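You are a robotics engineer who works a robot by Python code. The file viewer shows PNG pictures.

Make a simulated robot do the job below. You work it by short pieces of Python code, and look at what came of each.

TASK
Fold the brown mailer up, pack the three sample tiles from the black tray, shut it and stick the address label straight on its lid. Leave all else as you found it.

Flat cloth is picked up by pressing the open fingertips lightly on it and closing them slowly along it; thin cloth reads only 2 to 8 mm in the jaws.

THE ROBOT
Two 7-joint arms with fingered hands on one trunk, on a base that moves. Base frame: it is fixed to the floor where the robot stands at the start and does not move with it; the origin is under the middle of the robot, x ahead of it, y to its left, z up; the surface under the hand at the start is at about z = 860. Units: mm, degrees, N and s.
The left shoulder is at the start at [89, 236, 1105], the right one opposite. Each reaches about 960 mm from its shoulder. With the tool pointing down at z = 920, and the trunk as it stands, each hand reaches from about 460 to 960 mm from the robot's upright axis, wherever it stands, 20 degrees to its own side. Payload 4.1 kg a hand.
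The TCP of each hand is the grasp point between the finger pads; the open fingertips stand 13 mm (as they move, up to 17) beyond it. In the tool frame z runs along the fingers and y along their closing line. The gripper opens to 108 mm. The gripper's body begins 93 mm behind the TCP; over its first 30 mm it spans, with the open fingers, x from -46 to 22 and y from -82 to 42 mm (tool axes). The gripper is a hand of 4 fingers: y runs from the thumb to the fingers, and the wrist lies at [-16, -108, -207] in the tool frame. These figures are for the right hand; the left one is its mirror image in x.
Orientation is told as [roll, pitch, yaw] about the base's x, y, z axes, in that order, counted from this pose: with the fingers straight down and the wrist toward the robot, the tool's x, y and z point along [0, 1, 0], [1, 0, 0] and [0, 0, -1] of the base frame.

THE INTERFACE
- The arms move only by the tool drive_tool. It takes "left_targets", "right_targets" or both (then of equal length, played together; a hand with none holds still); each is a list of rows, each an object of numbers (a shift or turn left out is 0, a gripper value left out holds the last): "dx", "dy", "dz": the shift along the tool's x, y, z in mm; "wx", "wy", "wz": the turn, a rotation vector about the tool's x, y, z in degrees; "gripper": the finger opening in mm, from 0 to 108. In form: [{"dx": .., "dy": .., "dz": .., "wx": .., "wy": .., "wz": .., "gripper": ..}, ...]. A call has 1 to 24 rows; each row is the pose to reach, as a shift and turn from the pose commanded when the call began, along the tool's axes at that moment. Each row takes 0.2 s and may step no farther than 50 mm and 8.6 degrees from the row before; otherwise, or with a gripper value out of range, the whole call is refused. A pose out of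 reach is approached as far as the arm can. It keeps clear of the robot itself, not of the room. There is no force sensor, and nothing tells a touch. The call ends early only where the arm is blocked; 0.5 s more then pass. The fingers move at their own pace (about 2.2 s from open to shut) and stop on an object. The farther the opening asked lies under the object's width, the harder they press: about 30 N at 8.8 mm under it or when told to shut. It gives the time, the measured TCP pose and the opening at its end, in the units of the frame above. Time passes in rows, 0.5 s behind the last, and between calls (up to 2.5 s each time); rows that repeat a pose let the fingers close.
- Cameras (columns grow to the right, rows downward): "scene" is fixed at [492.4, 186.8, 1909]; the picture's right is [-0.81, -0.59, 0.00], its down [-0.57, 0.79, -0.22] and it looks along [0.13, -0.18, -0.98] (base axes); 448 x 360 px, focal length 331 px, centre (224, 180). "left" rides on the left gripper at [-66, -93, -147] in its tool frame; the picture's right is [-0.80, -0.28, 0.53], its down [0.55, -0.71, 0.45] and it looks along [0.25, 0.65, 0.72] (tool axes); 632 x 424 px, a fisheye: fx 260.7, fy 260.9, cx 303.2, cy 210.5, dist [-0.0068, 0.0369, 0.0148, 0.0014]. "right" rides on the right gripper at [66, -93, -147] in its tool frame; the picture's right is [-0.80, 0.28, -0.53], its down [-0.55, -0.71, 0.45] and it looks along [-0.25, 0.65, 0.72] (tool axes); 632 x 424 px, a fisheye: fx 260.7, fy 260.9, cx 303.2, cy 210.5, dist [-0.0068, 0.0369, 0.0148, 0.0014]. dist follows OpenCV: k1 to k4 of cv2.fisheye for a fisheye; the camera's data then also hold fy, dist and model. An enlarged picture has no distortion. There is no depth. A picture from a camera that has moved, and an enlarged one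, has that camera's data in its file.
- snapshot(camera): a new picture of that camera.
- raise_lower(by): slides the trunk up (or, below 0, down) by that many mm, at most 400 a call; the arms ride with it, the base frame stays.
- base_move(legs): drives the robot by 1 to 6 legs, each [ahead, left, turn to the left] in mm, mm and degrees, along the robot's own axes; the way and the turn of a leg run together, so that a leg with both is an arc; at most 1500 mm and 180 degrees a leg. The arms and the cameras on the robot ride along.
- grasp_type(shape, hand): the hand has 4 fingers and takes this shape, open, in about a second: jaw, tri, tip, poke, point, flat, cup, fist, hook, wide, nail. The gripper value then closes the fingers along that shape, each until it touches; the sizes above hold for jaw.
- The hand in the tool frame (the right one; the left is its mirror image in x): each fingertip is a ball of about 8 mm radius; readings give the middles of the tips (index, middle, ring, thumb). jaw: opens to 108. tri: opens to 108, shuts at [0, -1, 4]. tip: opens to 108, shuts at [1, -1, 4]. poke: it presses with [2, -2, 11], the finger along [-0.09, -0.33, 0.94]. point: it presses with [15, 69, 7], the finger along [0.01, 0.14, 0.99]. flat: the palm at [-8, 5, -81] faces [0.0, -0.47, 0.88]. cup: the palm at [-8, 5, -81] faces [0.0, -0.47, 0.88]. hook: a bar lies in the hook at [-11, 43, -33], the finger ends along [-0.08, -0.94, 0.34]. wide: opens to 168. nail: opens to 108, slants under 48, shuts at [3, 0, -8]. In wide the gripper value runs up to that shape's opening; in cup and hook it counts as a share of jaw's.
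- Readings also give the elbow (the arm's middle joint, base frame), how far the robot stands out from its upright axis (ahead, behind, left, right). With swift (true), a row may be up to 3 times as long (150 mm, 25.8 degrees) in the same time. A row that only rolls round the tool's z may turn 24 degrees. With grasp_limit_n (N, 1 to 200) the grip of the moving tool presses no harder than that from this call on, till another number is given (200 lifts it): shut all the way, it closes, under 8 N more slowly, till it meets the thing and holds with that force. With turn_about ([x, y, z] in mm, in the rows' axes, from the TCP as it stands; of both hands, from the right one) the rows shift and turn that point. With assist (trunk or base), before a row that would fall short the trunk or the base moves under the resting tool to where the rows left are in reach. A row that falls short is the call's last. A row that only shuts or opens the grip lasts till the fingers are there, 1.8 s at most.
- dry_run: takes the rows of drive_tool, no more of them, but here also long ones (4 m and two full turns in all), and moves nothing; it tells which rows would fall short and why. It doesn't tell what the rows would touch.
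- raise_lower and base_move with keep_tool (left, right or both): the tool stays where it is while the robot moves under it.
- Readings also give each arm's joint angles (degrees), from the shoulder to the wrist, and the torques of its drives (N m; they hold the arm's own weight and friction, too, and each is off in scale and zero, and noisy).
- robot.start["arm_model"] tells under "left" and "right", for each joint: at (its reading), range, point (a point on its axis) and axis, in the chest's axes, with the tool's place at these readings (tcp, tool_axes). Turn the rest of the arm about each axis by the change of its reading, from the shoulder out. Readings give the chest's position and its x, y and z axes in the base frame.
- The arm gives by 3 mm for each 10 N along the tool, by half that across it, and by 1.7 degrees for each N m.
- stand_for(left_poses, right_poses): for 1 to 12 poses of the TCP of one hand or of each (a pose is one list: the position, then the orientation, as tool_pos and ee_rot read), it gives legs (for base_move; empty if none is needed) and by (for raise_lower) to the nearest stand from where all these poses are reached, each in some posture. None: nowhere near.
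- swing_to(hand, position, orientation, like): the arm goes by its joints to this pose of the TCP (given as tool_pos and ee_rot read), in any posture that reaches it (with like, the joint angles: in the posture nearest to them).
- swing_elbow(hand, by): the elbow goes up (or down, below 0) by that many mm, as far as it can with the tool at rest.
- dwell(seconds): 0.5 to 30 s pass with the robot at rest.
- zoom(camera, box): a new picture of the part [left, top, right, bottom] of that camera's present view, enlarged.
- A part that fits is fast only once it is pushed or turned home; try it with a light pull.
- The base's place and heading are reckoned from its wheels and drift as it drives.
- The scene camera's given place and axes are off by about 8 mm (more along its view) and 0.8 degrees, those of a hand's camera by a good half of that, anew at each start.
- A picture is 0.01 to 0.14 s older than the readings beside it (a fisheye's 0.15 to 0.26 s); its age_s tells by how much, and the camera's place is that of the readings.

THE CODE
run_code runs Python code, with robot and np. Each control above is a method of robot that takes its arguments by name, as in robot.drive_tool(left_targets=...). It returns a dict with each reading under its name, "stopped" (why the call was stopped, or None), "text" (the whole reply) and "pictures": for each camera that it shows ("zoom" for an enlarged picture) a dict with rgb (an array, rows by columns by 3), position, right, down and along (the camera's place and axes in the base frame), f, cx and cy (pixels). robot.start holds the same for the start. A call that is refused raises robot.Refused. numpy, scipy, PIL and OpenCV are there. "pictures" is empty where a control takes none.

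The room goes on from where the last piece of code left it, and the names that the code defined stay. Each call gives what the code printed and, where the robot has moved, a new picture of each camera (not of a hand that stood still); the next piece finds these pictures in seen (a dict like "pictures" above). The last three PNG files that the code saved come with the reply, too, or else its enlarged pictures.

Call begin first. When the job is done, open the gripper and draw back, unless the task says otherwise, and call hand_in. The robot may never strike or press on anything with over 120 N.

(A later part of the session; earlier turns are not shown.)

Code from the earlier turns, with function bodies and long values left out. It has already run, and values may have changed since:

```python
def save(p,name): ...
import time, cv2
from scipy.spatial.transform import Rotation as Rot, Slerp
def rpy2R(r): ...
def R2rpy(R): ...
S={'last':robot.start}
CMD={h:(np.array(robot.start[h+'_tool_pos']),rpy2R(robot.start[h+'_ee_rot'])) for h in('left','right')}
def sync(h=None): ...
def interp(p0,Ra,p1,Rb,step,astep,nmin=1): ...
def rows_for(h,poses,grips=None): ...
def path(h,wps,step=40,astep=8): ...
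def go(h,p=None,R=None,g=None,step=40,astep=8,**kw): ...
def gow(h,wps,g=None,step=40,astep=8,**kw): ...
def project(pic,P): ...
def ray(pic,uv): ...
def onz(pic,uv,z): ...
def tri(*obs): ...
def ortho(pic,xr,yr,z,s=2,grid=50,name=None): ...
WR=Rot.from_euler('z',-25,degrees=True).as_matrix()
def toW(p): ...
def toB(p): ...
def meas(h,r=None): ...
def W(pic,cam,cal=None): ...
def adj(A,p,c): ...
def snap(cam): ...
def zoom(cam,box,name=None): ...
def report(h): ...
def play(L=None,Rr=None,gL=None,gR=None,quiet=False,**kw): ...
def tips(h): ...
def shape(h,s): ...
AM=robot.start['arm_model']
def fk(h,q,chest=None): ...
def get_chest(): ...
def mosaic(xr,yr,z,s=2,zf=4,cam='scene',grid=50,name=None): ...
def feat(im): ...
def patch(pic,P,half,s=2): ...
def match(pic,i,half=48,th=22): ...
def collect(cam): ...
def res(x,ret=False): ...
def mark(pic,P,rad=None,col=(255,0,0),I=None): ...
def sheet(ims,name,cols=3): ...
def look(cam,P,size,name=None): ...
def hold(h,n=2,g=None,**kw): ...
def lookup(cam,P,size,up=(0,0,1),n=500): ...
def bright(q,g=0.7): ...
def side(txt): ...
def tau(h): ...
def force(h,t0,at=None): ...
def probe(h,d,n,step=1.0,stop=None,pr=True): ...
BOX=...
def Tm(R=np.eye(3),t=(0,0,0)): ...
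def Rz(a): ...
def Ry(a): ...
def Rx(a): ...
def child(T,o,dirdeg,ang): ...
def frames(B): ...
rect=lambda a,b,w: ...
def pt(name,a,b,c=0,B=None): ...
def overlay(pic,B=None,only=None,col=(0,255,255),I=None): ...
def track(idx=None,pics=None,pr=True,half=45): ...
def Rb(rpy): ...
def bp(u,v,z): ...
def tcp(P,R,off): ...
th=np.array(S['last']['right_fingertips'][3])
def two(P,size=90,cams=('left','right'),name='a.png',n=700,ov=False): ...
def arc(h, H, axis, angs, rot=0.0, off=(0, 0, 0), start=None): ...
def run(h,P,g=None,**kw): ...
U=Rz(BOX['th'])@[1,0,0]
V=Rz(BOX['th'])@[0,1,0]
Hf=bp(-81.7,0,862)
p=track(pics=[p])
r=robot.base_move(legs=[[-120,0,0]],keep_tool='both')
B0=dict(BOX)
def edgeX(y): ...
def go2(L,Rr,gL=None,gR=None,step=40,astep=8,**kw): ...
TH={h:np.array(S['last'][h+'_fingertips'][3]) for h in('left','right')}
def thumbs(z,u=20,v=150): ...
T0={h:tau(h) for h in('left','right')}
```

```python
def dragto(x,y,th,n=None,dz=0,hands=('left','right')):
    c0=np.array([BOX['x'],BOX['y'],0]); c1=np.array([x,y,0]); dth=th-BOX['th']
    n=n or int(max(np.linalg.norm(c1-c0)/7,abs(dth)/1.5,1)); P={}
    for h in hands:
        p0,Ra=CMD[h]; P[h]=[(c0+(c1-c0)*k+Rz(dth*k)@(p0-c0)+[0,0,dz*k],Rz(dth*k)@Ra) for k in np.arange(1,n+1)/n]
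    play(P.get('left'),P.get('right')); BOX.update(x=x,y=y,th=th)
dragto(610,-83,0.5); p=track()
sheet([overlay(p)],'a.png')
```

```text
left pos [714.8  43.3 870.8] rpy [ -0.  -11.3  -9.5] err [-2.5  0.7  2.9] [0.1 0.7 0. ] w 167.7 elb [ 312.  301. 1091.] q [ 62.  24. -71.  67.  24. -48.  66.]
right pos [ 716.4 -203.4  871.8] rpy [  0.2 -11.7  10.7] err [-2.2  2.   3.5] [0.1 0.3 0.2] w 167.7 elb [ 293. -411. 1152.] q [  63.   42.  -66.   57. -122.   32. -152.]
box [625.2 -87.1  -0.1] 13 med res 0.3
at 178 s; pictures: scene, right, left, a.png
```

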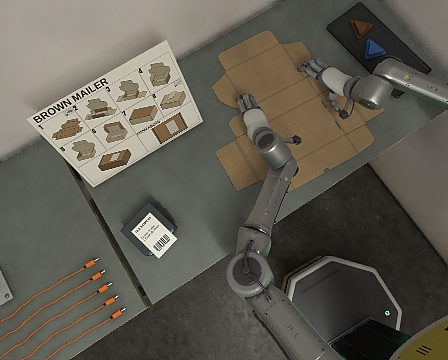

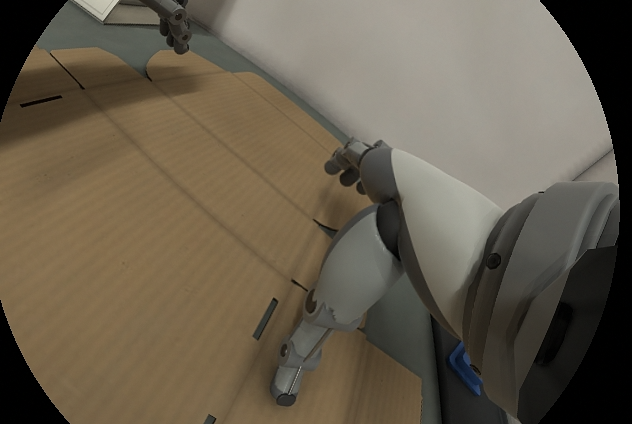

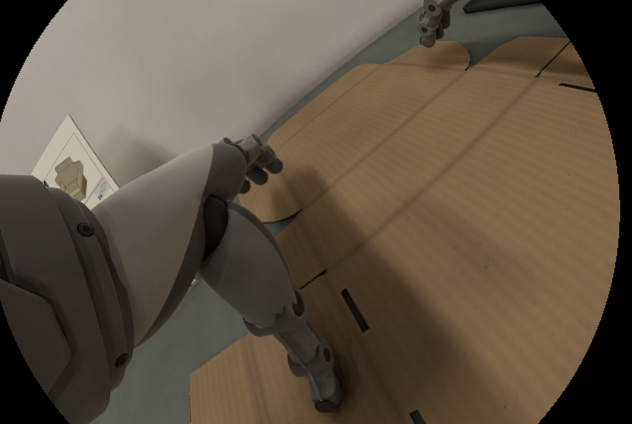

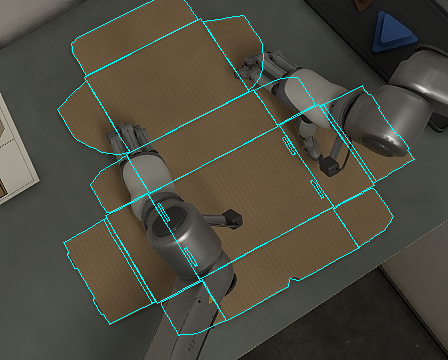

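```python
def inbox(P): return (np.array(P)-[BOX['x'],BOX['y'],0])@Rz(BOX['th'])
go2((CMD['left'][0]-[0,0,2.5],None),(CMD['right'][0]-[0,0,3],None),quiet=True)
for k in range(2):
    b=dict(BOX); dragto(b['x']-35,b['y']+16,b['th']+1.3)
    for q in('x','y','th'): BOX[q]=b[q]+0.75*(BOX[q]-b[q])
    p=track(); print(inbox(tips('left')[3]),inbox(tips('right')[3]))
sheet([overlay(p)],'a.png')
```

```text
left pos [678.   61.8 870.2] rpy [  0.2 -10.9  -7.9] err [-1.3  1.2  4.8] [0.3 1.1 0.3] w 167.7 elb [ 295.  342. 1086.] q [ 58.  29. -70.  78.  20. -54.  70.]
right pos [ 684.3 -187.4  870.1] rpy [ -0.4 -11.2  11.9] err [-1.9 -0.2  4.8] [-0.5  0.7  0. ] w 167.7 elb [ 287. -427. 1154.] q [  62.   45.  -67.   67. -130.   36. -143.]
box [598.4 -74.9   1.6] 13 med res 0.5
[ -6.4 160.7 870.2] [  -6.3 -142.   869.7]
left pos [639.2  79.  870.8] rpy [  0.1 -10.9  -7. ] err [-2.   0.6  5.4] [ 0.2  1.1 -0.1] w 164.5 elb [ 276.  376. 1075.] q [ 54.  33. -69.  88.  16. -59.  73.]
right pos [ 651.2 -168.9  870.3] rpy [ -0.1 -10.9  13.1] err [-2.6  0.3  5. ] [-0.3  1.  -0. ] w 167.7 elb [ 277. -440. 1149.] q [  60.   46.  -65.   75. -135.   40. -138.]
box [572.7 -63.    3.5] 14 med res 0.6
[-11.5 165.1 869. ] [ -16.7 -135.8  869.2]
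at 181 s; pictures: scene, right, left, a.png
```

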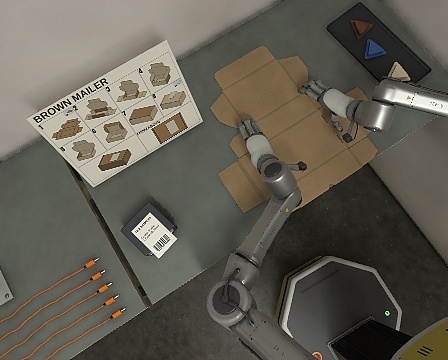

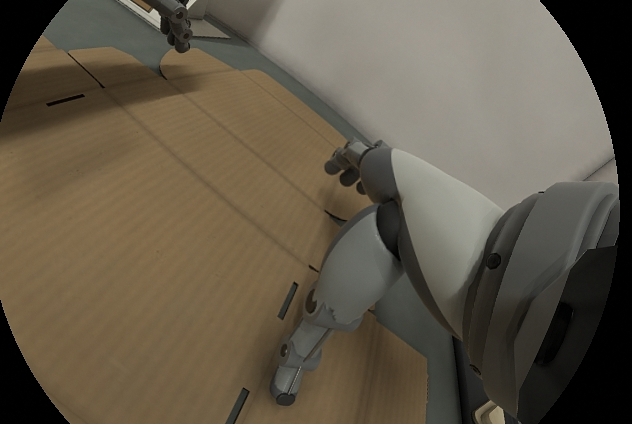

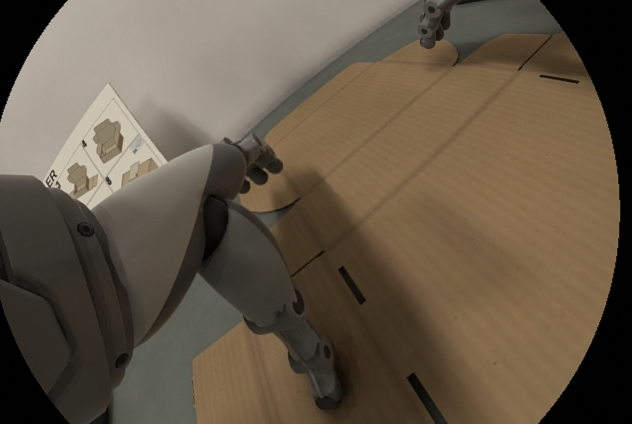

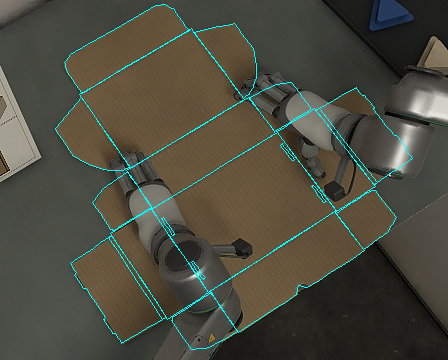

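```python
go2((CMD['left'][0]+[0,0,18],None),(CMD['right'][0]+[0,0,18],None),quiet=True,step=10)
go2(*thumbs(880,u=55),quiet=True); go2(*thumbs(862.5,u=55),quiet=True,step=5)
for k in range(3):
    b=dict(BOX); dx=max(-46,(472-b['x'])/0.75); dy=np.clip((-25-b['y'])/0.75,-20,20) if k else 12
    dragto(b['x']+dx,b['y']+dy,b['th']+(4.1-b['th'])*0.7)
    for q in('x','y','th'): BOX[q]=b[q]+0.75*(BOX[q]-b[q])
    p=track(); print(inbox(tips('left')[3]),inbox(tips('right')[3]))
sheet([overlay(p)],'a.png')
```

```text
left pos [660.1  83.4 870. ] rpy [  0.  -10.8  -6.1] err [-1.   0.2  4.6] [ 0.1  1.2 -0. ] w 167.7 elb [ 281.  367. 1082.] q [ 56.  32. -70.  83.  18. -57.  72.]
right pos [ 676.2 -164.   869.4] rpy [ -0.1 -10.8  13.9] err [-1.1  0.3  3.6] [-0.4  1.1 -0.1] w 167.7 elb [ 292. -419. 1152.] q [  62.   44.  -67.   68. -130.   37. -143.]
box [534.5 -53.8   4.5] 14 med res 0.5
[ 46.6 154.8 869.9] [  42.6 -147.3  869.1]
left pos [615.5 103.2 868.3] rpy [  0.2 -10.7  -6.4] err [-0.3  0.6  2.9] [ 0.3  1.3 -0. ] w 167.7 elb [ 265.  404. 1075.] q [ 52.  38. -70.  94.  15. -61.  75.]
right pos [ 628.7 -144.3  869.9] rpy [ -0.4 -11.1  14.1] err [-2.1  0.6  4.1] [-0.6  0.8  0.4] w 167.7 elb [ 279. -438. 1146.] q [  60.   46.  -65.   81. -140.   43. -132.]
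box [497.6 -38.5   4.6] 16 med res 0.4
[ 39.5 160.3 868.4] [  32.3 -142.4  869.1]
left pos [581.5 121.1 868.7] rpy [  0.1 -10.9  -6.2] err [-1.   1.2  3.3] [0.2 1.1 0.5] w 167.7 elb [ 244.  432. 1069.] q [ 48.  41. -69. 102.  13. -64.  76.]
right pos [ 595.  -126.9  870.3] rpy [ -0.5 -11.   13.6] err [-1.   0.8  4.5] [-0.7  0.9  0.2] w 166.3 elb [ 271. -444. 1136.] q [  58.   47.  -64.   90. -145.   50. -126.]
box [465.  -21.7   4.9] 13 med res 0.5
[ 39.  161.  868.4] [  30.9 -139.5  869.9]
at 191 s; pictures: scene, right, left, a.png
```

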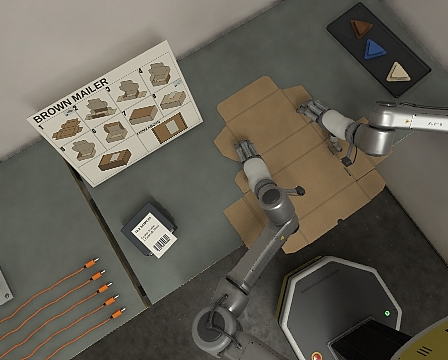

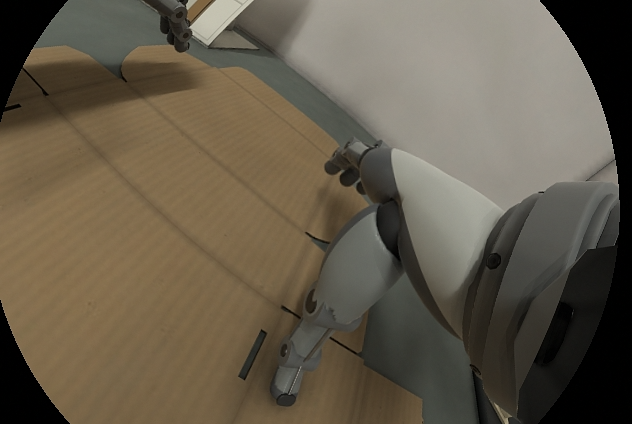

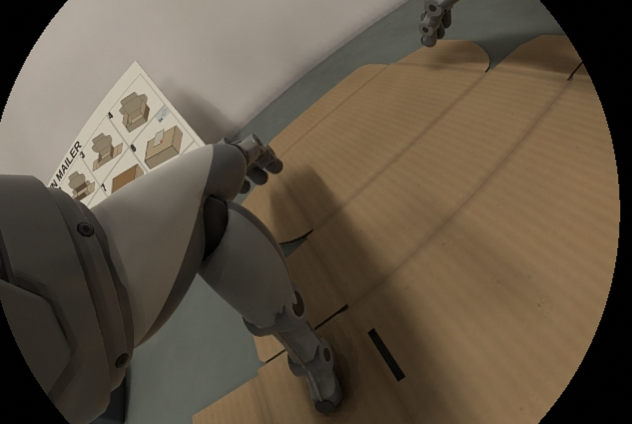

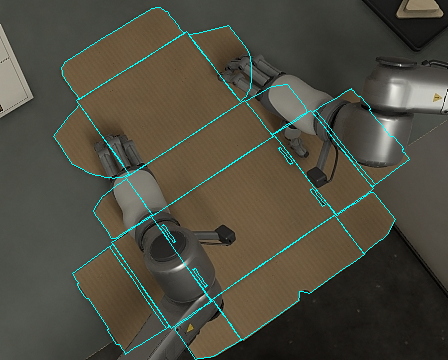

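```python
go2((CMD['left'][0]+[0,0,50],None),(CMD['right'][0]+[0,0,50],None),quiet=True,step=15)
go('right',[450,-200,980],[0,-15,5],quiet=True)
r=robot.base_move(legs=[[-90,0,0]],keep_tool='both'); S['last']=r; sync(); print(r['robot x, y, heading'],r['stopped'])
shape('right','nail'); hold('right',3,45,quiet=True); th=np.array(S['last']['right_fingertips'][3])
p=track()
RL=Rb([0,-12,-35])
go('left',tcp(bp(-15,100,900),RL,TH['left']),RL); go('left',tcp(bp(-15,100,864),RL,TH['left']),RL,step=8)
R=Rb([0,-28,5])
go('right',tcp(bp(-185,-60,920),R,th),R); go('right',tcp(bp(-182,-60,846),R,th),R,step=15)
print(inbox(tips('right')))
two(tips('right')[3]+[20,0,10],size=160,ov=True)
```

```text
[-181.0, 152.2, -24.9] None
right nail [[-0.7, 62.2, 3.2], [-10.0, -1.7, -46.0], [-27.3, -7.0, -52.4], [-7.6, -62.0, 1.7]] 100.7
box [464.7 -21.7   4.9] 16 med res 0.3
left pos [513.5  20.9 904.7] rpy [  0.1 -11.7 -30. ] err [-2.  -1.6  1.8] [0.2 0.2 0.1] w 167.7 elb [ 197.  392. 1106.] q [ 58.  37. -72.  96.  26. -48.  57.]
left pos [514.1  22.5 870.9] rpy [  0.4 -11.4 -30. ] err [-1.4 -0.   4. ] [0.6 0.3 0.2] w 167.7 elb [ 190.  383. 1084.] q [ 55.  35. -72.  92.  24. -45.  56.]
right pos [ 373.1 -141.5  950.7] rpy [ -0.  -22.1   7.8] err [ 56.8 -49.7  23.7] [-0.9  5.8 -2.1] w 44.7 elb [ 127. -504. 1146.] q [  50.   58.  -58.  129. -164.   75. -104.]
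right pos [ 374.7 -140.8  948. ] rpy [  0.3 -21.6   7.6] err [ 55.4 -49.3  95. ] [-0.7  6.4 -2.2] w 44.7 elb [ 129. -507. 1148.] q [  50.   57.  -58.  128. -164.   74. -104.]
[[ -75.2 -108.4  966.4]
 [-121.9 -121.7  994.5]
 [-128.3 -139.8 1001.5]
 [-131.6 -112.7  944.5]]
at 204 s; pictures: scene, right, left, a.png
```

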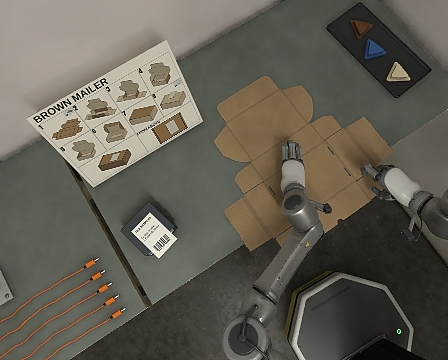

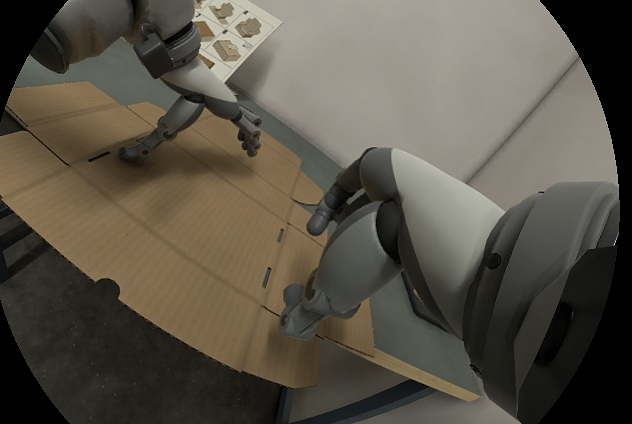

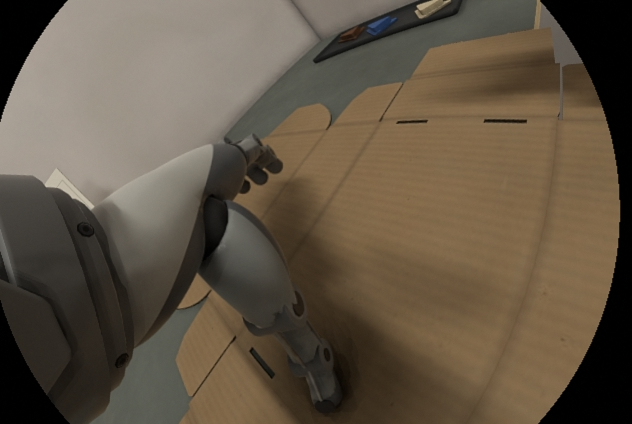

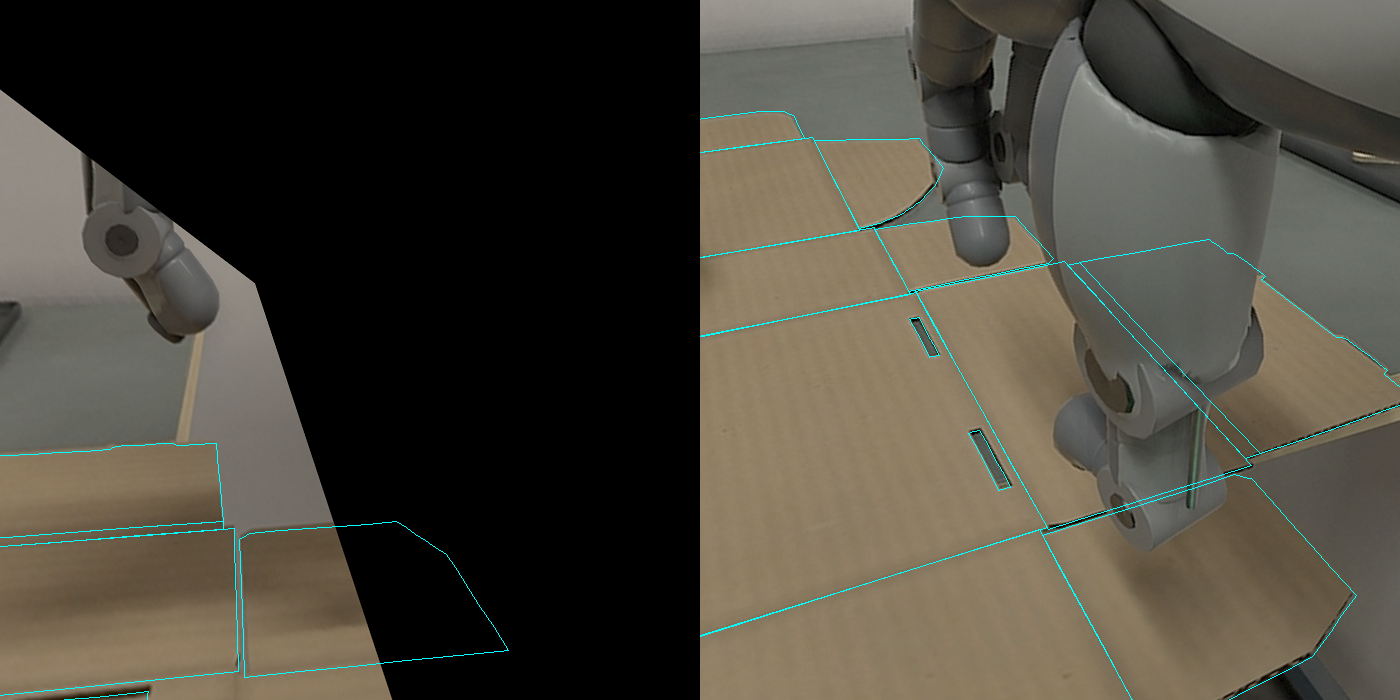

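```python
print(S['last']['text'][:700]); print([k for k in S['last']])
sync('right')
def ik(h,p,R,q0,chest=None,fix=None,it=60,lim=True):
    q=np.array(q0,float); rg=np.array(AM[h]['range']); chest=chest or get_chest()
    for _ in range(it):
        pc,Rc,pts,ax=fk(h,q,chest); e=np.r_[(p-pc)/200,cv2.Rodrigues(R@Rc.T)[0].ravel()]
        if np.abs(e).max()<1e-3: break
        J=np.r_[np.cross(ax,pc-pts).T/200,ax.T]
        if fix is not None: J[:,fix]=0
        dq=np.degrees(J.T@np.linalg.solve(J@J.T+2e-3*np.eye(6),e)); dq*=min(1,20/np.abs(dq).max()); q=q+dq
        if lim: q=np.clip(q,rg[:,0],rg[:,1])
    return q,np.abs(e).max()<3e-3,pts
def margin(h,q):
    rg=np.array(AM[h]['range']); return np.minimum(q-rg[:,0],rg[:,1]-q)
def family(h,p,R,chest=None,q0=None):
    out=[]; q0=np.array(S['last'][h+'_joint angles']) if q0 is None else q0
    for sgn in(1,-1):
        q=q0.copy()
        for q3 in np.arange(np.round(q0[2]/15)*15,sgn*150,sgn*15):
            q[2]=q3; q1,ok,pts=ik(h,p,R,q,chest,fix=2,lim=False)
            if ok:
                q=q1; out.append((q3,q.copy(),pts[3].copy()))
    out={o[0]:o for o in out}
    return [out[k] for k in sorted(out)]
def showfam(h,p,R,dz=0,**kw):
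    cp,cR=get_chest()
    for q3,q,el in family(h,p,R,(cp+[0,0,dz],cR),**kw):
        m=margin(h,q); print('  ',q.round(),'elb',el.round(),'margin %.0f j%d'%(m.min(),m.argmin()+1))
print(get_chest())
R=Rb([0,-28,5])
for dz in(0,-150): print(dz); showfam('right',tcp(bp(-182,-60,846),R,th),R,dz)
```

```text
time: 204.4
left_tool_pos: [484.0, -139.2, 870.2]
left_ee_rot: [0.4, -11.0, -55.0]
left_width: 167.7
left_shape: wide
left_fingertips: [[-8.6, 91.1, -19.0], [9.5, 91.9, -18.7], [26.4, 92.2, -23.4], [10.5, -91.1, -17.2]]
left_joint angles: [55.3, 34.9, -72.5, 92.0, 24.5, -45.5, 56.3]
left_joint torques: [18.53, 5.85, 7.8, 2.47, -0.79, 0.35, 0.09]
left_elbow: [342.3, 325.1, 1084.7]
right_tool_pos: [287.9, -227.2, 948.0]
right_ee_rot: [0.3, -21.6, -17.4]
right_width: 44.7
right_shape: nail
right_fingertips: [[1.5, 29.8, -8.0], [-9.4, -3.9, -51.6], [-27.1, -8.0, -60.8], [-0.1, -30.9, -8.5]]
right_joint angles: [50.2, 57.4, -58.2, 128.5, -163.9, 74.1, -104.0]
right_joint torques: [15.14, 10.13, 1
['stopped', 'text', 'time', 'left_tool_pos', 'left_ee_rot', 'left_width', 'left_shape', 'left_fingertips', 'left_joint angles', 'left_joint torques', 'left_elbow', 'right_tool_pos', 'right_ee_rot', 'right_width', 'right_shape', 'right_fingertips', 'right_joint angles', 'right_joint torques', 'right_elbow', 'right hand out of reach, approached as far as the arm can', "right joints allow a turn about the tool's z of", 'trunk travel left (down, up)', 'robot x, y, heading', 'stands out', 'chest position', 'chest axes', 'pictures']
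(array([-204.4,   -1.2, 1246.4]), array([[ 1., -0.,  0.],
       [ 0.,  1., -0.],
       [-0.,  0.,  1.]]))
0
   [  96.   19. -135.  125. -174.   92.  -28.] elb [ 267. -217. 1285.] margin -10 j5
   [  84.   34. -120.  127. -182.   91.  -49.] elb [ 255. -327. 1239.] margin -18 j5
   [  72.   42. -105.  128. -187.   88.  -66.] elb [ 221. -400. 1184.] margin -23 j5
   [  58.   47.  -90.  129. -190.   84.  -80.] elb [ 178. -444. 1129.] margin -26 j5
   [  45.   48.  -75.  129. -191.   79.  -93.] elb [ 128. -468. 1074.] margin -27 j5
   [  32.   45.  -60.  129. -192.   74. -106.] elb [  72. -473. 1018.] margin -28 j5
   [  19.   39.  -45.  129. -191.   68. -122.] elb [   7. -455.  961.] margin -27 j5
   [   6.   28.  -30.  128. -188.   61. -142.] elb [ -67. -403.  905.] margin -24 j5
   [  -5.   10.  -15.  126. -181.   54. -170.] elb [-143. -298.  867.] margin -17 j5
   [ -13.  -15.    0.  123. -168.   49. -208.] elb [-188. -139.  879.] margin -36 j7
   [ -15.  -40.   15.  120. -157.   50. -244.] elb [-171.   -2.  947.] margin -72 j7
   [  -9.  -54.   30.  120. -153.   54. -263.] elb [-137.   58. 1005.] margin -91 j7
   [   1.  -60.   45.  120. -151.   56. -272.] elb [-114.   81. 1037.] margin -100 j7
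   [  13.  -63.   60.  120. -150.   58. -278.] elb [ -98.   92. 1057.] margin -106 j7
   [  26.  -65.   75.  121. -149.   59. -281.] elb [ -86.   98. 1071.] margin -109 j7
   [  39.  -66.   90.  121. -148.   60. -284.] elb [ -76.  103. 1083.] margin -112 j7
   [  53.  -66.  105.  121. -147.   61. -287.] elb [ -66.  106. 1093.] margin -115 j7
   [  66.  -65.  120.  120. -146.   62. -289.] elb [ -56.  109. 1104.] margin -117 j7
   [  79.  -64.  135.  120. -145.   63. -293.] elb [ -43.  112. 1117.] margin -121 j7
-150
   [ 122.   22. -135.  138. -161.   84.  -20.] elb [ 217. -185. 1307.] margin 3 j5
   [ 109.   38. -120.  139. -163.   86.  -43.] elb [ 234. -308. 1259.] margin 1 j5
   [  96.   48. -105.  140. -165.   88.  -60.] elb [ 228. -385. 1195.] margin -1 j5
   [  83.   52.  -90.  140. -166.   89.  -74.] elb [ 212. -433. 1131.] margin -2 j5
   [  69.   54.  -75.  141. -167.   90.  -87.] elb [ 190. -462. 1066.] margin -3 j5
   [  55.   52.  -60.  141. -169.   90. -100.] elb [ 161. -476.  997.] margin -5 j5
   [  42.   47.  -45.  141. -170.   90. -115.] elb [ 123. -471.  922.] margin -6 j5
   [  28.   37.  -30.  141. -173.   89. -133.] elb [  71. -437.  836.] margin -9 j5
   [  15.   18.  -15.  141. -176.   86. -159.] elb [  -1. -345.  752.] margin -12 j5
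   [   4.  -12.    0.  141. -178.   81. -194.] elb [ -82. -161.  725.] margin -22 j7
   [  -1.  -45.   15.  140. -176.   74. -232.] elb [-111.   25.  820.] margin -60 j7
   [   6.  -61.   30.  140. -174.   71. -251.] elb [-101.   89.  901.] margin -79 j7
   [  17.  -67.   45.  140. -172.   70. -258.] elb [-93. 106. 934.] margin -86 j7
   [  30.  -69.   60.  141. -171.   70. -261.] elb [-88. 113. 951.] margin -89 j7
   [  44.  -70.   75.  141. -170.   70. -264.] elb [-84. 117. 961.] margin -92 j7
   [  57.  -70.   90.  141. -169.   70. -265.] elb [-81. 119. 969.] margin -93 j7
   [  71.  -71.  105.  141. -167.   70. -266.] elb [-79. 122. 976.] margin -94 j7
   [  84.  -70.  120.  140. -166.   70. -268.] elb [-76. 124. 984.] margin -96 j7
   [  98.  -70.  135.  140. -165.   70. -270.] elb [-72. 127. 993.] margin -98 j7
at 204 s; pictures: none, as the robot has not moved
```

```python
def play(L=None,Rr=None,gL=None,gR=None,quiet=False,**kw):
    n=max(len(L or []),len(Rr or []))
    if L: L=list(L)+[L[-1]]*(n-len(L))
    if Rr: Rr=list(Rr)+[Rr[-1]]*(n-len(Rr))
    def gg(g):
        if g is None: return [None]*n
        if np.isscalar(g): return [g]*n
        return list(g)+[g[-1]]*(n-len(g))
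    gL=gg(gL); gR=gg(gR)
    for i in range(0,n,24):
        a=dict(kw)
        if L: a['left_targets']=rows_for('left',L[i:i+24],gL[i:i+24])
        if Rr: a['right_targets']=rows_for('right',Rr[i:i+24],gR[i:i+24])
        r=robot.drive_tool(**a); S['last']=r
        if L: CMD['left']=L[i:i+24][-1]
        if Rr: CMD['right']=Rr[i:i+24][-1]
        short=[k for k in r if 'short' in k or 'reach' in k or 'block' in k]
        far=[h for h,P in (('left',L),('right',Rr)) if P and np.linalg.norm(meas(h)[0]-CMD[h][0])>15]
        if r['stopped'] or short or far:
            print('STOPPED',r['stopped'],[(k,r[k]) for k in short],far)
            for h,P in (('left',L),('right',Rr)):
                if P: report(h); sync(h)
            raise RuntimeError('stopped')
    if not quiet:
        for h,P in (('left',L),('right',Rr)):
            if P: report(h)
    return r
def dry(h,P):
    d=robot.dry_run(**{h+'_targets':rows_for(h,P)}); t=[(k,v) for k,v in d.items() if 'short' in k]
    print('dry',h,t or 'ok'); return not t
def swing(h,p,R,like=None):
    R=np.array(R) if np.ndim(R)==2 else rpy2R(R)
    kw={} if like is None else dict(like=[float(x) for x in like])
    S['last']=robot.swing_to(hand=h,position=[float(x) for x in toB(p)],orientation=[float(x) for x in R2rpy(WR@R)],**kw); sync(h); report(h); print(S['last']['stopped'])
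go('right',[400,-230,1100],[0,-10,10])
q=np.array(S['last']['right_joint angles']); ql=q+[0,0,0,0,180,0,180]; ql[5]=-q[5]; print(ql)
# look at the joint-space path first
for k in np.linspace(0,1,7):
    p,R,pts,_=fk('right',q+(ql-q)*k); print(p.round())
```

```text
right pos [ 398.5 -228.2 1098.2] rpy [  0.1 -10.3  10. ] err [-1.5  1.8 -1.8] [ 0.1 -0.3  0. ] w 44.7 elb [  87. -557. 1284.] q [  66.   76.  -52.  118. -120.   64. -127.]
[ 65.5  76.3 -51.8 117.6  60.5 -64.4  52.6]
[ 395. -231. 1101.]
[ 331.  -95. 1184.]
[ 332.  -57. 1334.]
[ 409. -115. 1433.]
[ 499. -210. 1411.]
[ 529. -276. 1300.]
[ 477. -296. 1177.]
at 206 s; pictures: scene, right
```

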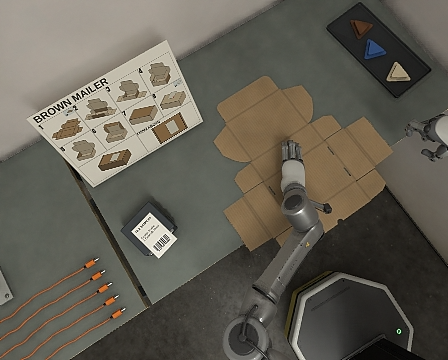

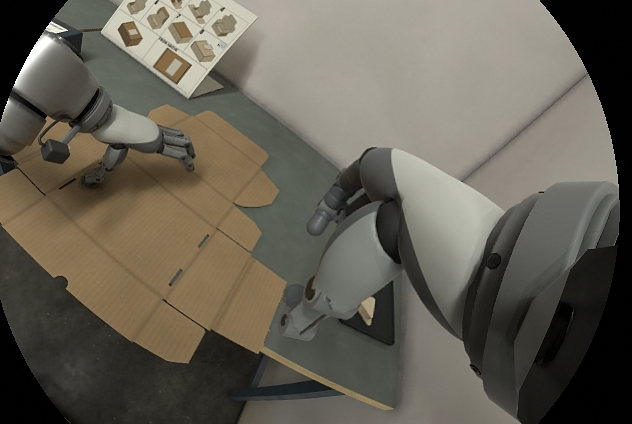

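```python
qa=np.array([60,62,-52,100,-120,12,-127.]); qb=np.array([60,62,-52,100,60,-12,53.])
for qq in(qa,qb,(qa+qb)/2):
    p,R,pts,_=fk('right',qq); print(p.round(),R2rpy(R),pts[3].round(),pts[5].round())
p,R,_,_=fk('left',S['last']['left_joint angles']); print('left wrist',fk('left',S['last']['left_joint angles'])[2][5])
R=Rb([0,-28,5]); pt_=tcp(bp(-182,-60,846),R,th)
qf,ok,_=ik('right',pt_,R,[55,45,-70,120,0,-70,80]); print(qf,ok); showfam('right',pt_,R,q0=qf)
```

```text
[ 487.  -72. 1167.] [ 39.8 -39.5  12.2] [ 142. -515. 1209.] [ 343. -251. 1213.]
[ 572. -156. 1218.] [ 39.7 -39.5  12.2] [ 142. -515. 1209.] [ 428. -335. 1265.]
[ 539. -134. 1347.] [-140.7   39.    78.4] [ 142. -515. 1209.] [ 362. -280. 1298.]
left wrist [ 392.2  107.7 1055.1]
[ 30.8  44.  -80.4 121.  -29.9 -73.   92.2] True
   [  78.   38. -135.  123.  -18.  -89.  141.] elb [ 236. -376. 1202.] margin 12 j3
   [  65.   44. -120.  122.  -23.  -85.  126.] elb [ 195. -428. 1146.] margin 22 j4
   [  52.   47. -105.  122.  -26.  -81.  113.] elb [ 149. -458. 1092.] margin 22 j4
   [ 39.  46. -90. 121. -29. -76. 101.] elb [  97. -469. 1038.] margin 23 j4
   [ 26.  42. -75. 121. -30. -71.  87.] elb [  38. -462.  983.] margin 23 j4
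   [ 14.  34. -60. 120. -31. -65.  71.] elb [ -29. -428.  928.] margin 24 j4
   [  1.  20. -45. 120. -30. -57.  49.] elb [-105. -352.  880.] margin 24 j4
   [ -9.  -1. -30. 121. -23. -50.  18.] elb [-172. -215.  865.] margin 22 j2
   [-15. -28. -15. 123. -11. -49. -23.] elb [-185.  -51.  916.] margin -5 j2
   [-14. -48.   0. 125.  -1. -53. -52.] elb [-151.   44.  989.] margin -25 j2
   [ -5. -58.  15. 126.   3. -56. -66.] elb [-120.   79. 1035.] margin -35 j2
   [  6. -63.  30. 127.   5. -58. -73.] elb [-100.   94. 1060.] margin -40 j2
   [ 19. -65.  45. 128.   7. -59. -77.] elb [ -87.  101. 1077.] margin -42 j2
   [ 32. -66.  60. 129.   8. -60. -81.] elb [ -76.  105. 1089.] margin -43 j2
   [ 45. -67.  75. 129.   9. -61. -83.] elb [ -67.  109. 1099.] margin -44 j2
   [ 58. -66.  90. 129.  11. -62. -86.] elb [ -58.  111. 1108.] margin -43 j2
   [ 71. -66. 105. 129.  12. -63. -89.] elb [ -48.  114. 1119.] margin -43 j2
   [ 84. -64. 120. 129.  13. -64. -92.] elb [ -35.  116. 1132.] margin -41 j2
   [ 96. -61. 135. 129.  14. -66. -97.] elb [ -15.  117. 1150.] margin -38 j2
at 206 s; pictures: none, as the robot has not moved
```

```python
qa=np.array([66,68,-52,98,-120,12,-127.]); qb=np.array([66,68,-52,98,60,-12,53.])
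for qq in(qa,qb):
    p,R,pts,_=fk('right',qq); print(p.round(),pts[3].round()); swing('right',p,R,qq)
qc,ok,pts=ik('right',np.array([380,-200,1050.]),rpy2R([0,-15,10]),[55,60,-70,120,30,-60,70]); print(qc,ok,pts[3])
swing('right',[380,-200,1050.],[0,-15,10],qc)
```

```text
[ 517. -122. 1241.] [ 129. -531. 1257.]
right pos [ 517.  -121.  1241.8] rpy [ 34.5 -45.6  10.7] err [0. 0. 0.] [0. 0. 0.] w 44.4 elb [ 124. -534. 1258.] q [  66.   68.  -52.   99. -119.   12. -128.]
None
[ 586. -210. 1307.] [ 128. -530. 1259.]
right pos [ 586.9 -210.3 1308.6] rpy [ 34.7 -46.1  10.4] err [0. 0. 0.] [0. 0. 0.] w 44.4 elb [ 124. -531. 1253.] q [ 65.  68. -50.  99.  58. -12.  54.]
None
[ 53.4  70.3 -64.9 137.8  23.9 -69.9  80.4] True [  90.2 -554.7 1208. ]
right pos [ 379.8 -200.2 1048.7] rpy [  0.5 -15.1   9.8] err [0. 0. 0.] [0. 0. 0.] w 44.4 elb [  86. -551. 1202.] q [ 51.  70. -62. 139.  24. -71.  80.]
None
at 214 s; pictures: scene, right
```

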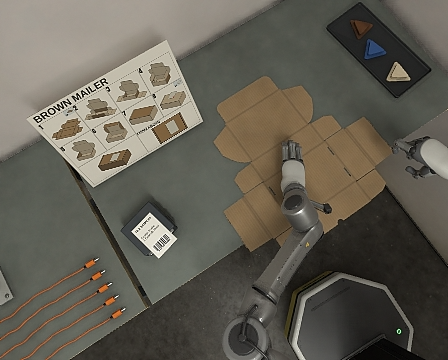

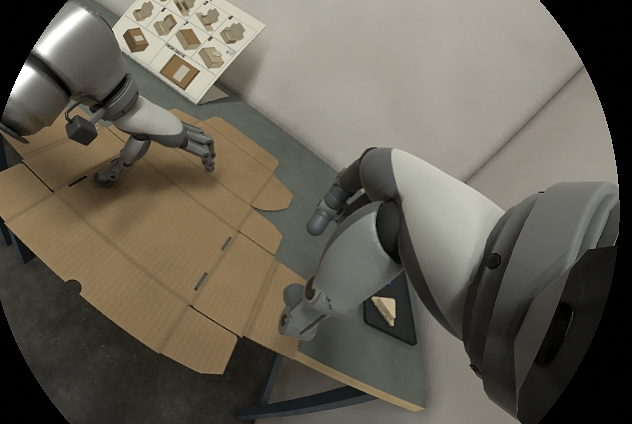

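```python
th=np.array([-1.5,-31,-9]); R=Rb([0,-28,5])
go('right',tcp(bp(-185,-60,930),R,th),R); go('right',tcp(bp(-182,-60,849),R,th),R,step=15)
print(inbox(tips('right')))
two(tips('right')[3]+[20,0,10],size=160,ov=True,cams=('right','scene'))
```

```text
right pos [317.3 -92.  935.5] rpy [ -0.3 -27.9  10.2] err [ 0.9 -1.7 -1.1] [-0.3  0.1  0.2] w 44.4 elb [  92. -473. 1037.] q [ 37.  47. -78. 134. -21. -83.  86.]
right pos [320.1 -91.9 856.3] rpy [ -0.4 -28.   10.2] err [ 0.8 -1.8  0.7] [-0.3 -0.1  0.1] w 44.4 elb [  63. -467. 1010.] q [ 32.  45. -81. 122. -30. -74.  92.]
[[-127.7  -54.   877.3]
 [-176.8  -69.2  900.1]
 [-183.1  -87.5  906.4]
 [-181.2  -60.6  849.3]]
at 218 s; pictures: scene, right, a.png
```

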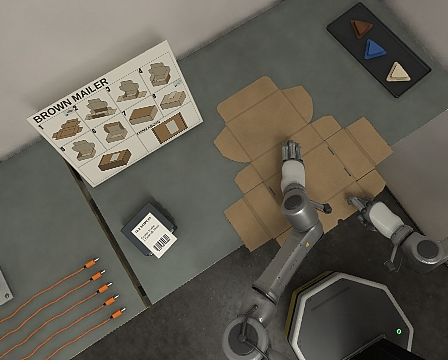

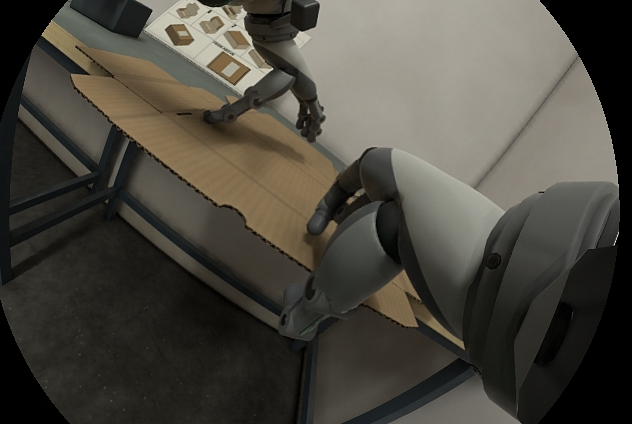

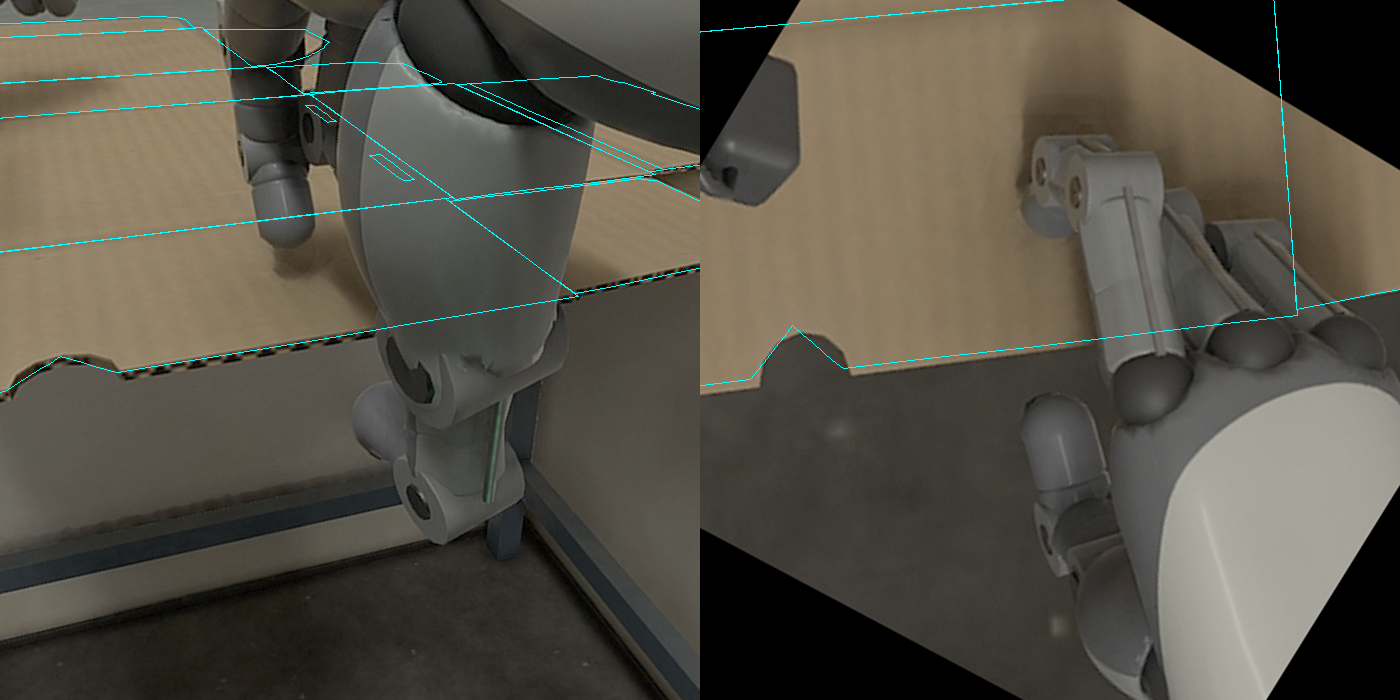

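```python
def ppt(name,ang,a,b,c,**kw):
    B=dict(BOX); B[name]=ang; B.update(kw); return pt(name,a,b,c,B)
def frontpose(a,c=-9.5,r=68):
    R=Rb([0,-28+np.clip(a,0,90)*0.25,5]); return tcp(ppt('front',a,r,60,c),R,th),R
go('right',*frontpose(0,-13),step=8)
run('right',[frontpose(a) for a in np.arange(0,61,5)])
BOX['front']=60
i1=overlay(snap('right')); i1b=overlay(look('scene',pt('base',0,0),650))
run('right',[frontpose(a) for a in np.arange(55,9,-5)])
i2=overlay(snap('right')); i2b=overlay(look('scene',pt('base',0,0),650))
sheet([i1,i1b,i2,i2b],'a.png',2)
```

```text
right pos [350.7 -88.1 857.4] rpy [ -0.5 -27.9  10.4] err [-0.8 -0.8  1.3] [-0.5  0.   0.3] w 44.4 elb [  80. -458. 1018.] q [ 34.  44. -80. 118. -26. -71.  92.]
right pos [377.4 -86.1 913.6] rpy [ -0.5 -13.   10.2] err [-0.4 -1.  -1.2] [-0.5 -0.1  0.2] w 47.3 elb [ 141. -450. 1080.] q [ 47.  46. -74. 125.   6. -78.  83.]
right pos [352.1 -88.9 871.9] rpy [ -0.4 -25.4   9.9] err [ 0.9 -1.6  1.7] [-0.4  0.  -0.2] w 46.1 elb [  89. -462. 1028.] q [ 36.  45. -79. 121. -21. -73.  90.]
at 225 s; pictures: scene, right, a.png
```

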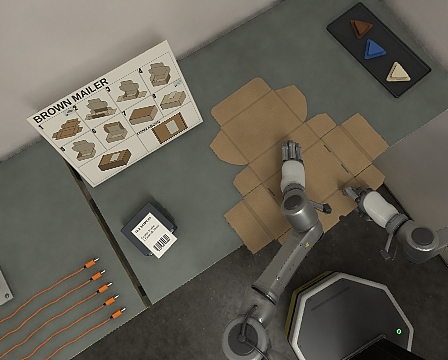

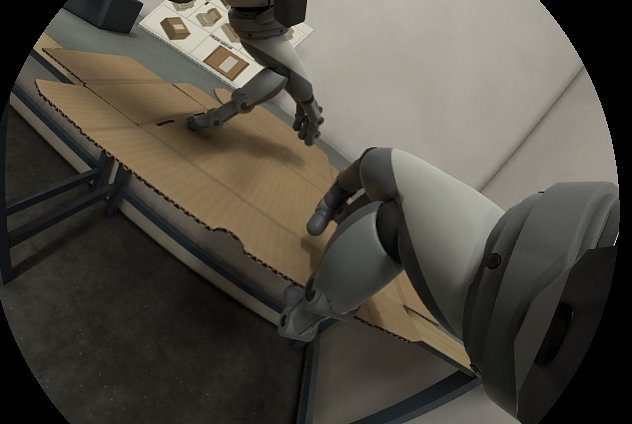

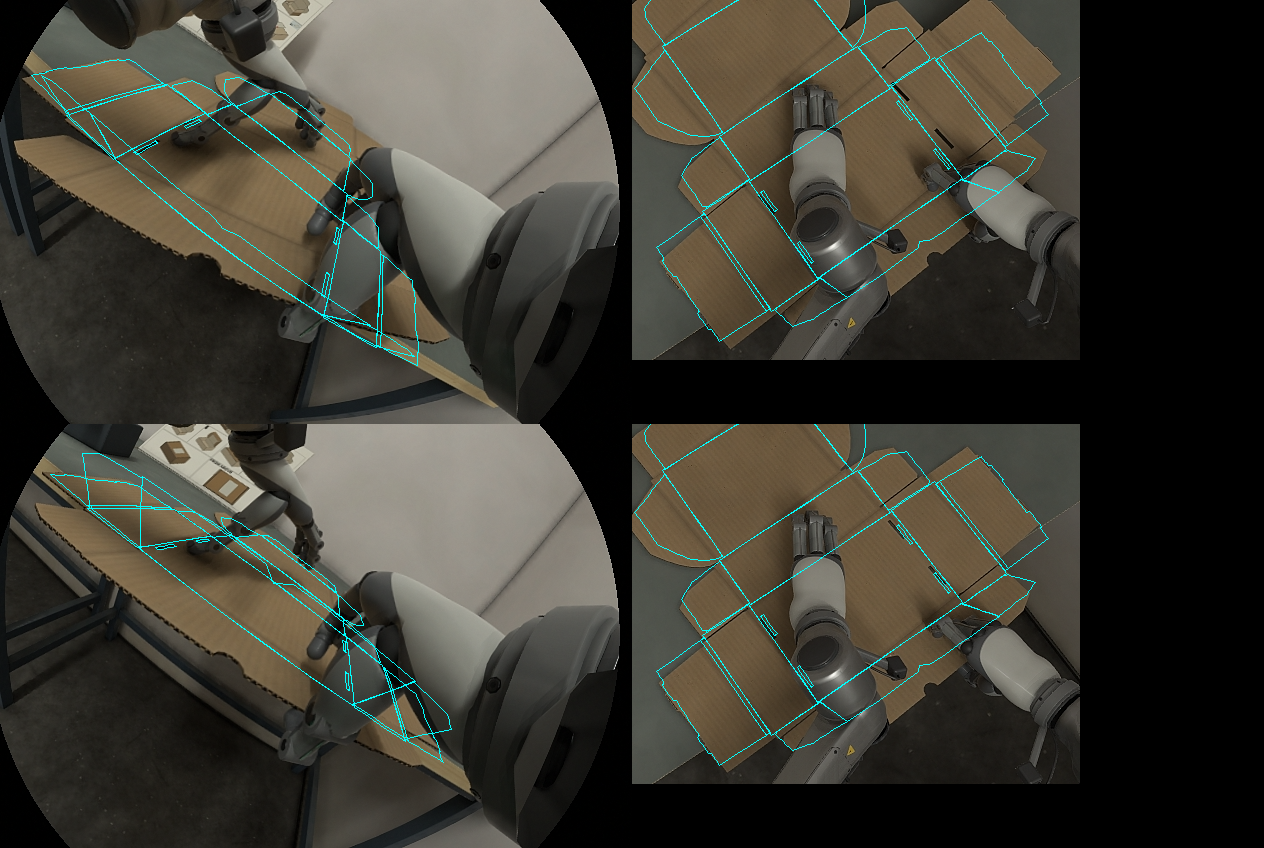

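```python
run('right',[frontpose(5),frontpose(0),frontpose(0,-14)],quiet=True)
go('right',CMD['right'][0]+[-35,-10,0],quiet=True,step=15); go('right',CMD['right'][0]+[0,-40,90],quiet=True)
go('left',CMD['left'][0]+[0,0,60],step=15,quiet=True); shape('left','jaw'); go('left',[470,150,980],Rb([0,0,-40]),g=80)
BOX['front']=0; BOX['th']=9; BOX['x']+=8
p=track(half=60); p=track(pics=[p])
sheet([overlay(p),overlay(snap('right')),overlay(snap('left'))],'a.png',2)
```

```text
left jaw [[-8.7, 62.0, 4.0], [8.8, 65.8, 2.5], [27.2, 67.0, -1.9], [7.2, -61.4, 2.4]] 107.2
left pos [469.8 151.2 984.2] rpy [ -0.2  -0.2 -34.8] err [-0.2  1.2  4.2] [-0.3 -0.   0.3] w 80.4 elb [ 165.  488. 1220.] q [ 67.  58. -73. 110.  58. -51.  41.]
box [470.  -19.    8.3] 20 med res 0.4
box [469.9 -18.9   8.3] 19 med res 0.4
at 232 s; pictures: scene, right, left, a.png
```

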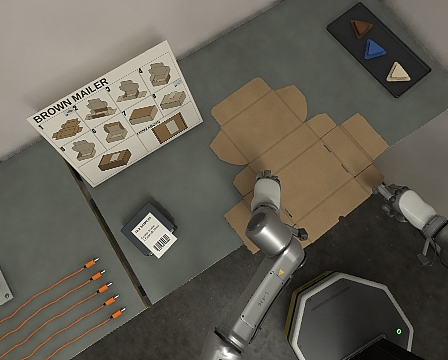

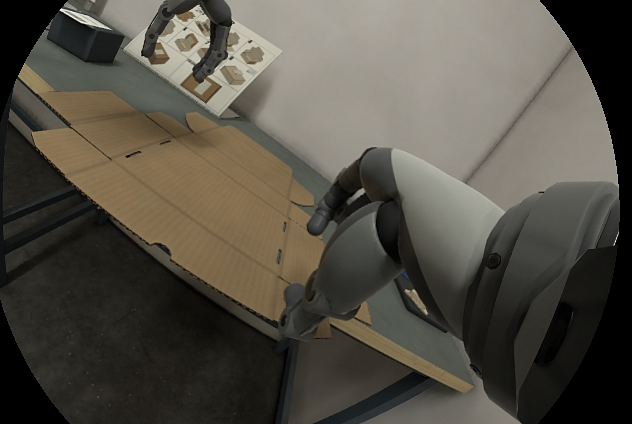

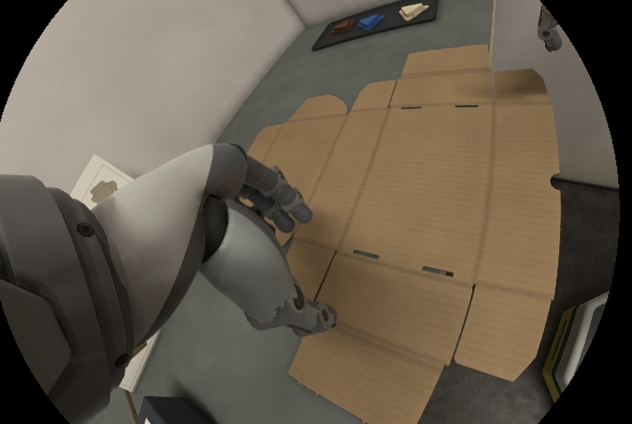

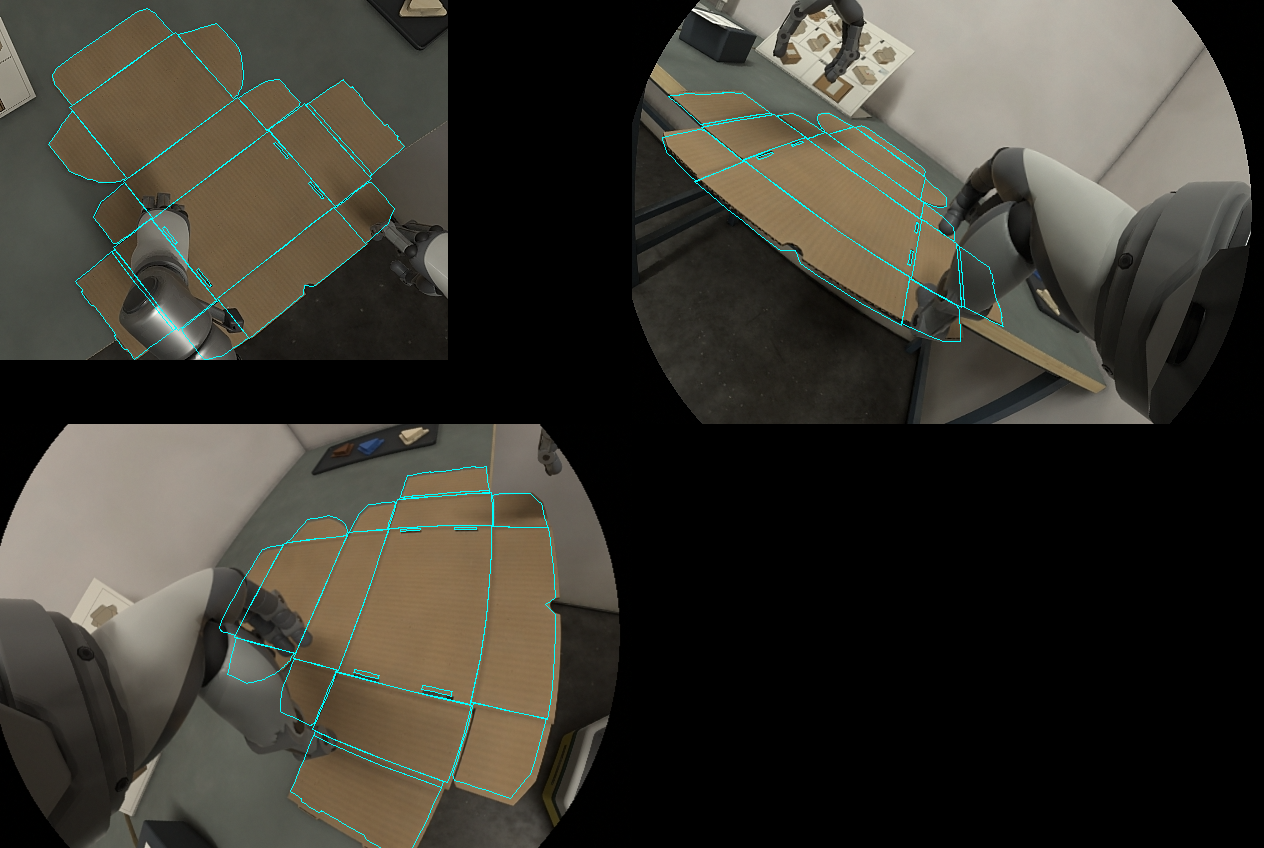

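```python
go('left',bp(10,5,930),Rb([0,0,-80]))
go('left',bp(10,5,883),step=15,quiet=True); go('left',bp(10,5,880),quiet=True); t0L=tau('left')
for z in(874,870,867):
    go('left',bp(10,5,z),quiet=True); print(z,meas('left')[0],force('left',t0L),inbox(tips('left')).ravel())
def frontpose(a,c=-9.5,r=68,b=70):
    R=Rb([0,-28+np.clip(a,0,90)*0.25,0]); return tcp(ppt('front',a,r,b,c),R,th),R
p,R=frontpose(0,-13,r=100)
go('right',p+[0,0,70],R,quiet=True); go('right',p,R,step=15,quiet=True); go('right',*frontpose(0,-13),step=8); t0=tau('right')
for a0 in(0,15,30):
    run('right',[frontpose(a) for a in a0+np.array([5,10,15])],quiet=True); print(a0+15,force('right',t0),force('left',t0L),meas('left')[0])
BOX['front']=45
sheet([overlay(snap('right')),overlay(snap('left')),overlay(look('scene',pt('base',0,0),650))],'a.png',2)
```

```text
left pos [478.6 -10.5 929.6] rpy [  0.    0.  -71.7] err [-0.5  2.  -0.4] [ 0. -0. -0.] w 78.7 elb [ 242.  358. 1202.] q [ 74.  37. -77.  89.  85. -44.  -7.]
874 [478.8 -13.6 876.2] [ 0.5 -0.9 -0.2] [ 11.  -43.6 871.8  25.9 -40.5 872.4  44.2 -39.5 876.5   5.7  52.2 874.6]
870 [479.2 -13.7 874.6] [ 0.7 -0.4  5.5] [ 11.4 -43.7 870.5  27.9 -40.3 870.6  44.7 -39.5 875.3   5.9  52.1 872.7]
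867 [479.5 -13.9 875.1] [-2.5  0.5 14.3] [ 11.7 -44.  871.   27.3 -40.4 871.8  44.9 -39.8 875.8   6.5  51.3 871.4]
right pos [ 362.9 -105.4  856.7] rpy [ -0.4 -27.8   8.6] err [-0.  -1.6  0.6] [-0.4  0.1  0.1] w 45.8 elb [  78. -471. 1025.] q [ 34.  45. -79. 117. -26. -70.  93.]
15 [-2.4 -0.4 -3.2] [-1.  -0.1 11.8] [480.  -13.7 875.1]
30 [-6.  -2.4 -1.9] [ 0.3 -0.8 12. ] [480.1 -15.4 876.5]
45 [-7.1 -2.5 -3.1] [-0.4  0.3 14. ] [480.2 -15.5 876.6]
at 243 s; pictures: scene, right, left, a.png
```

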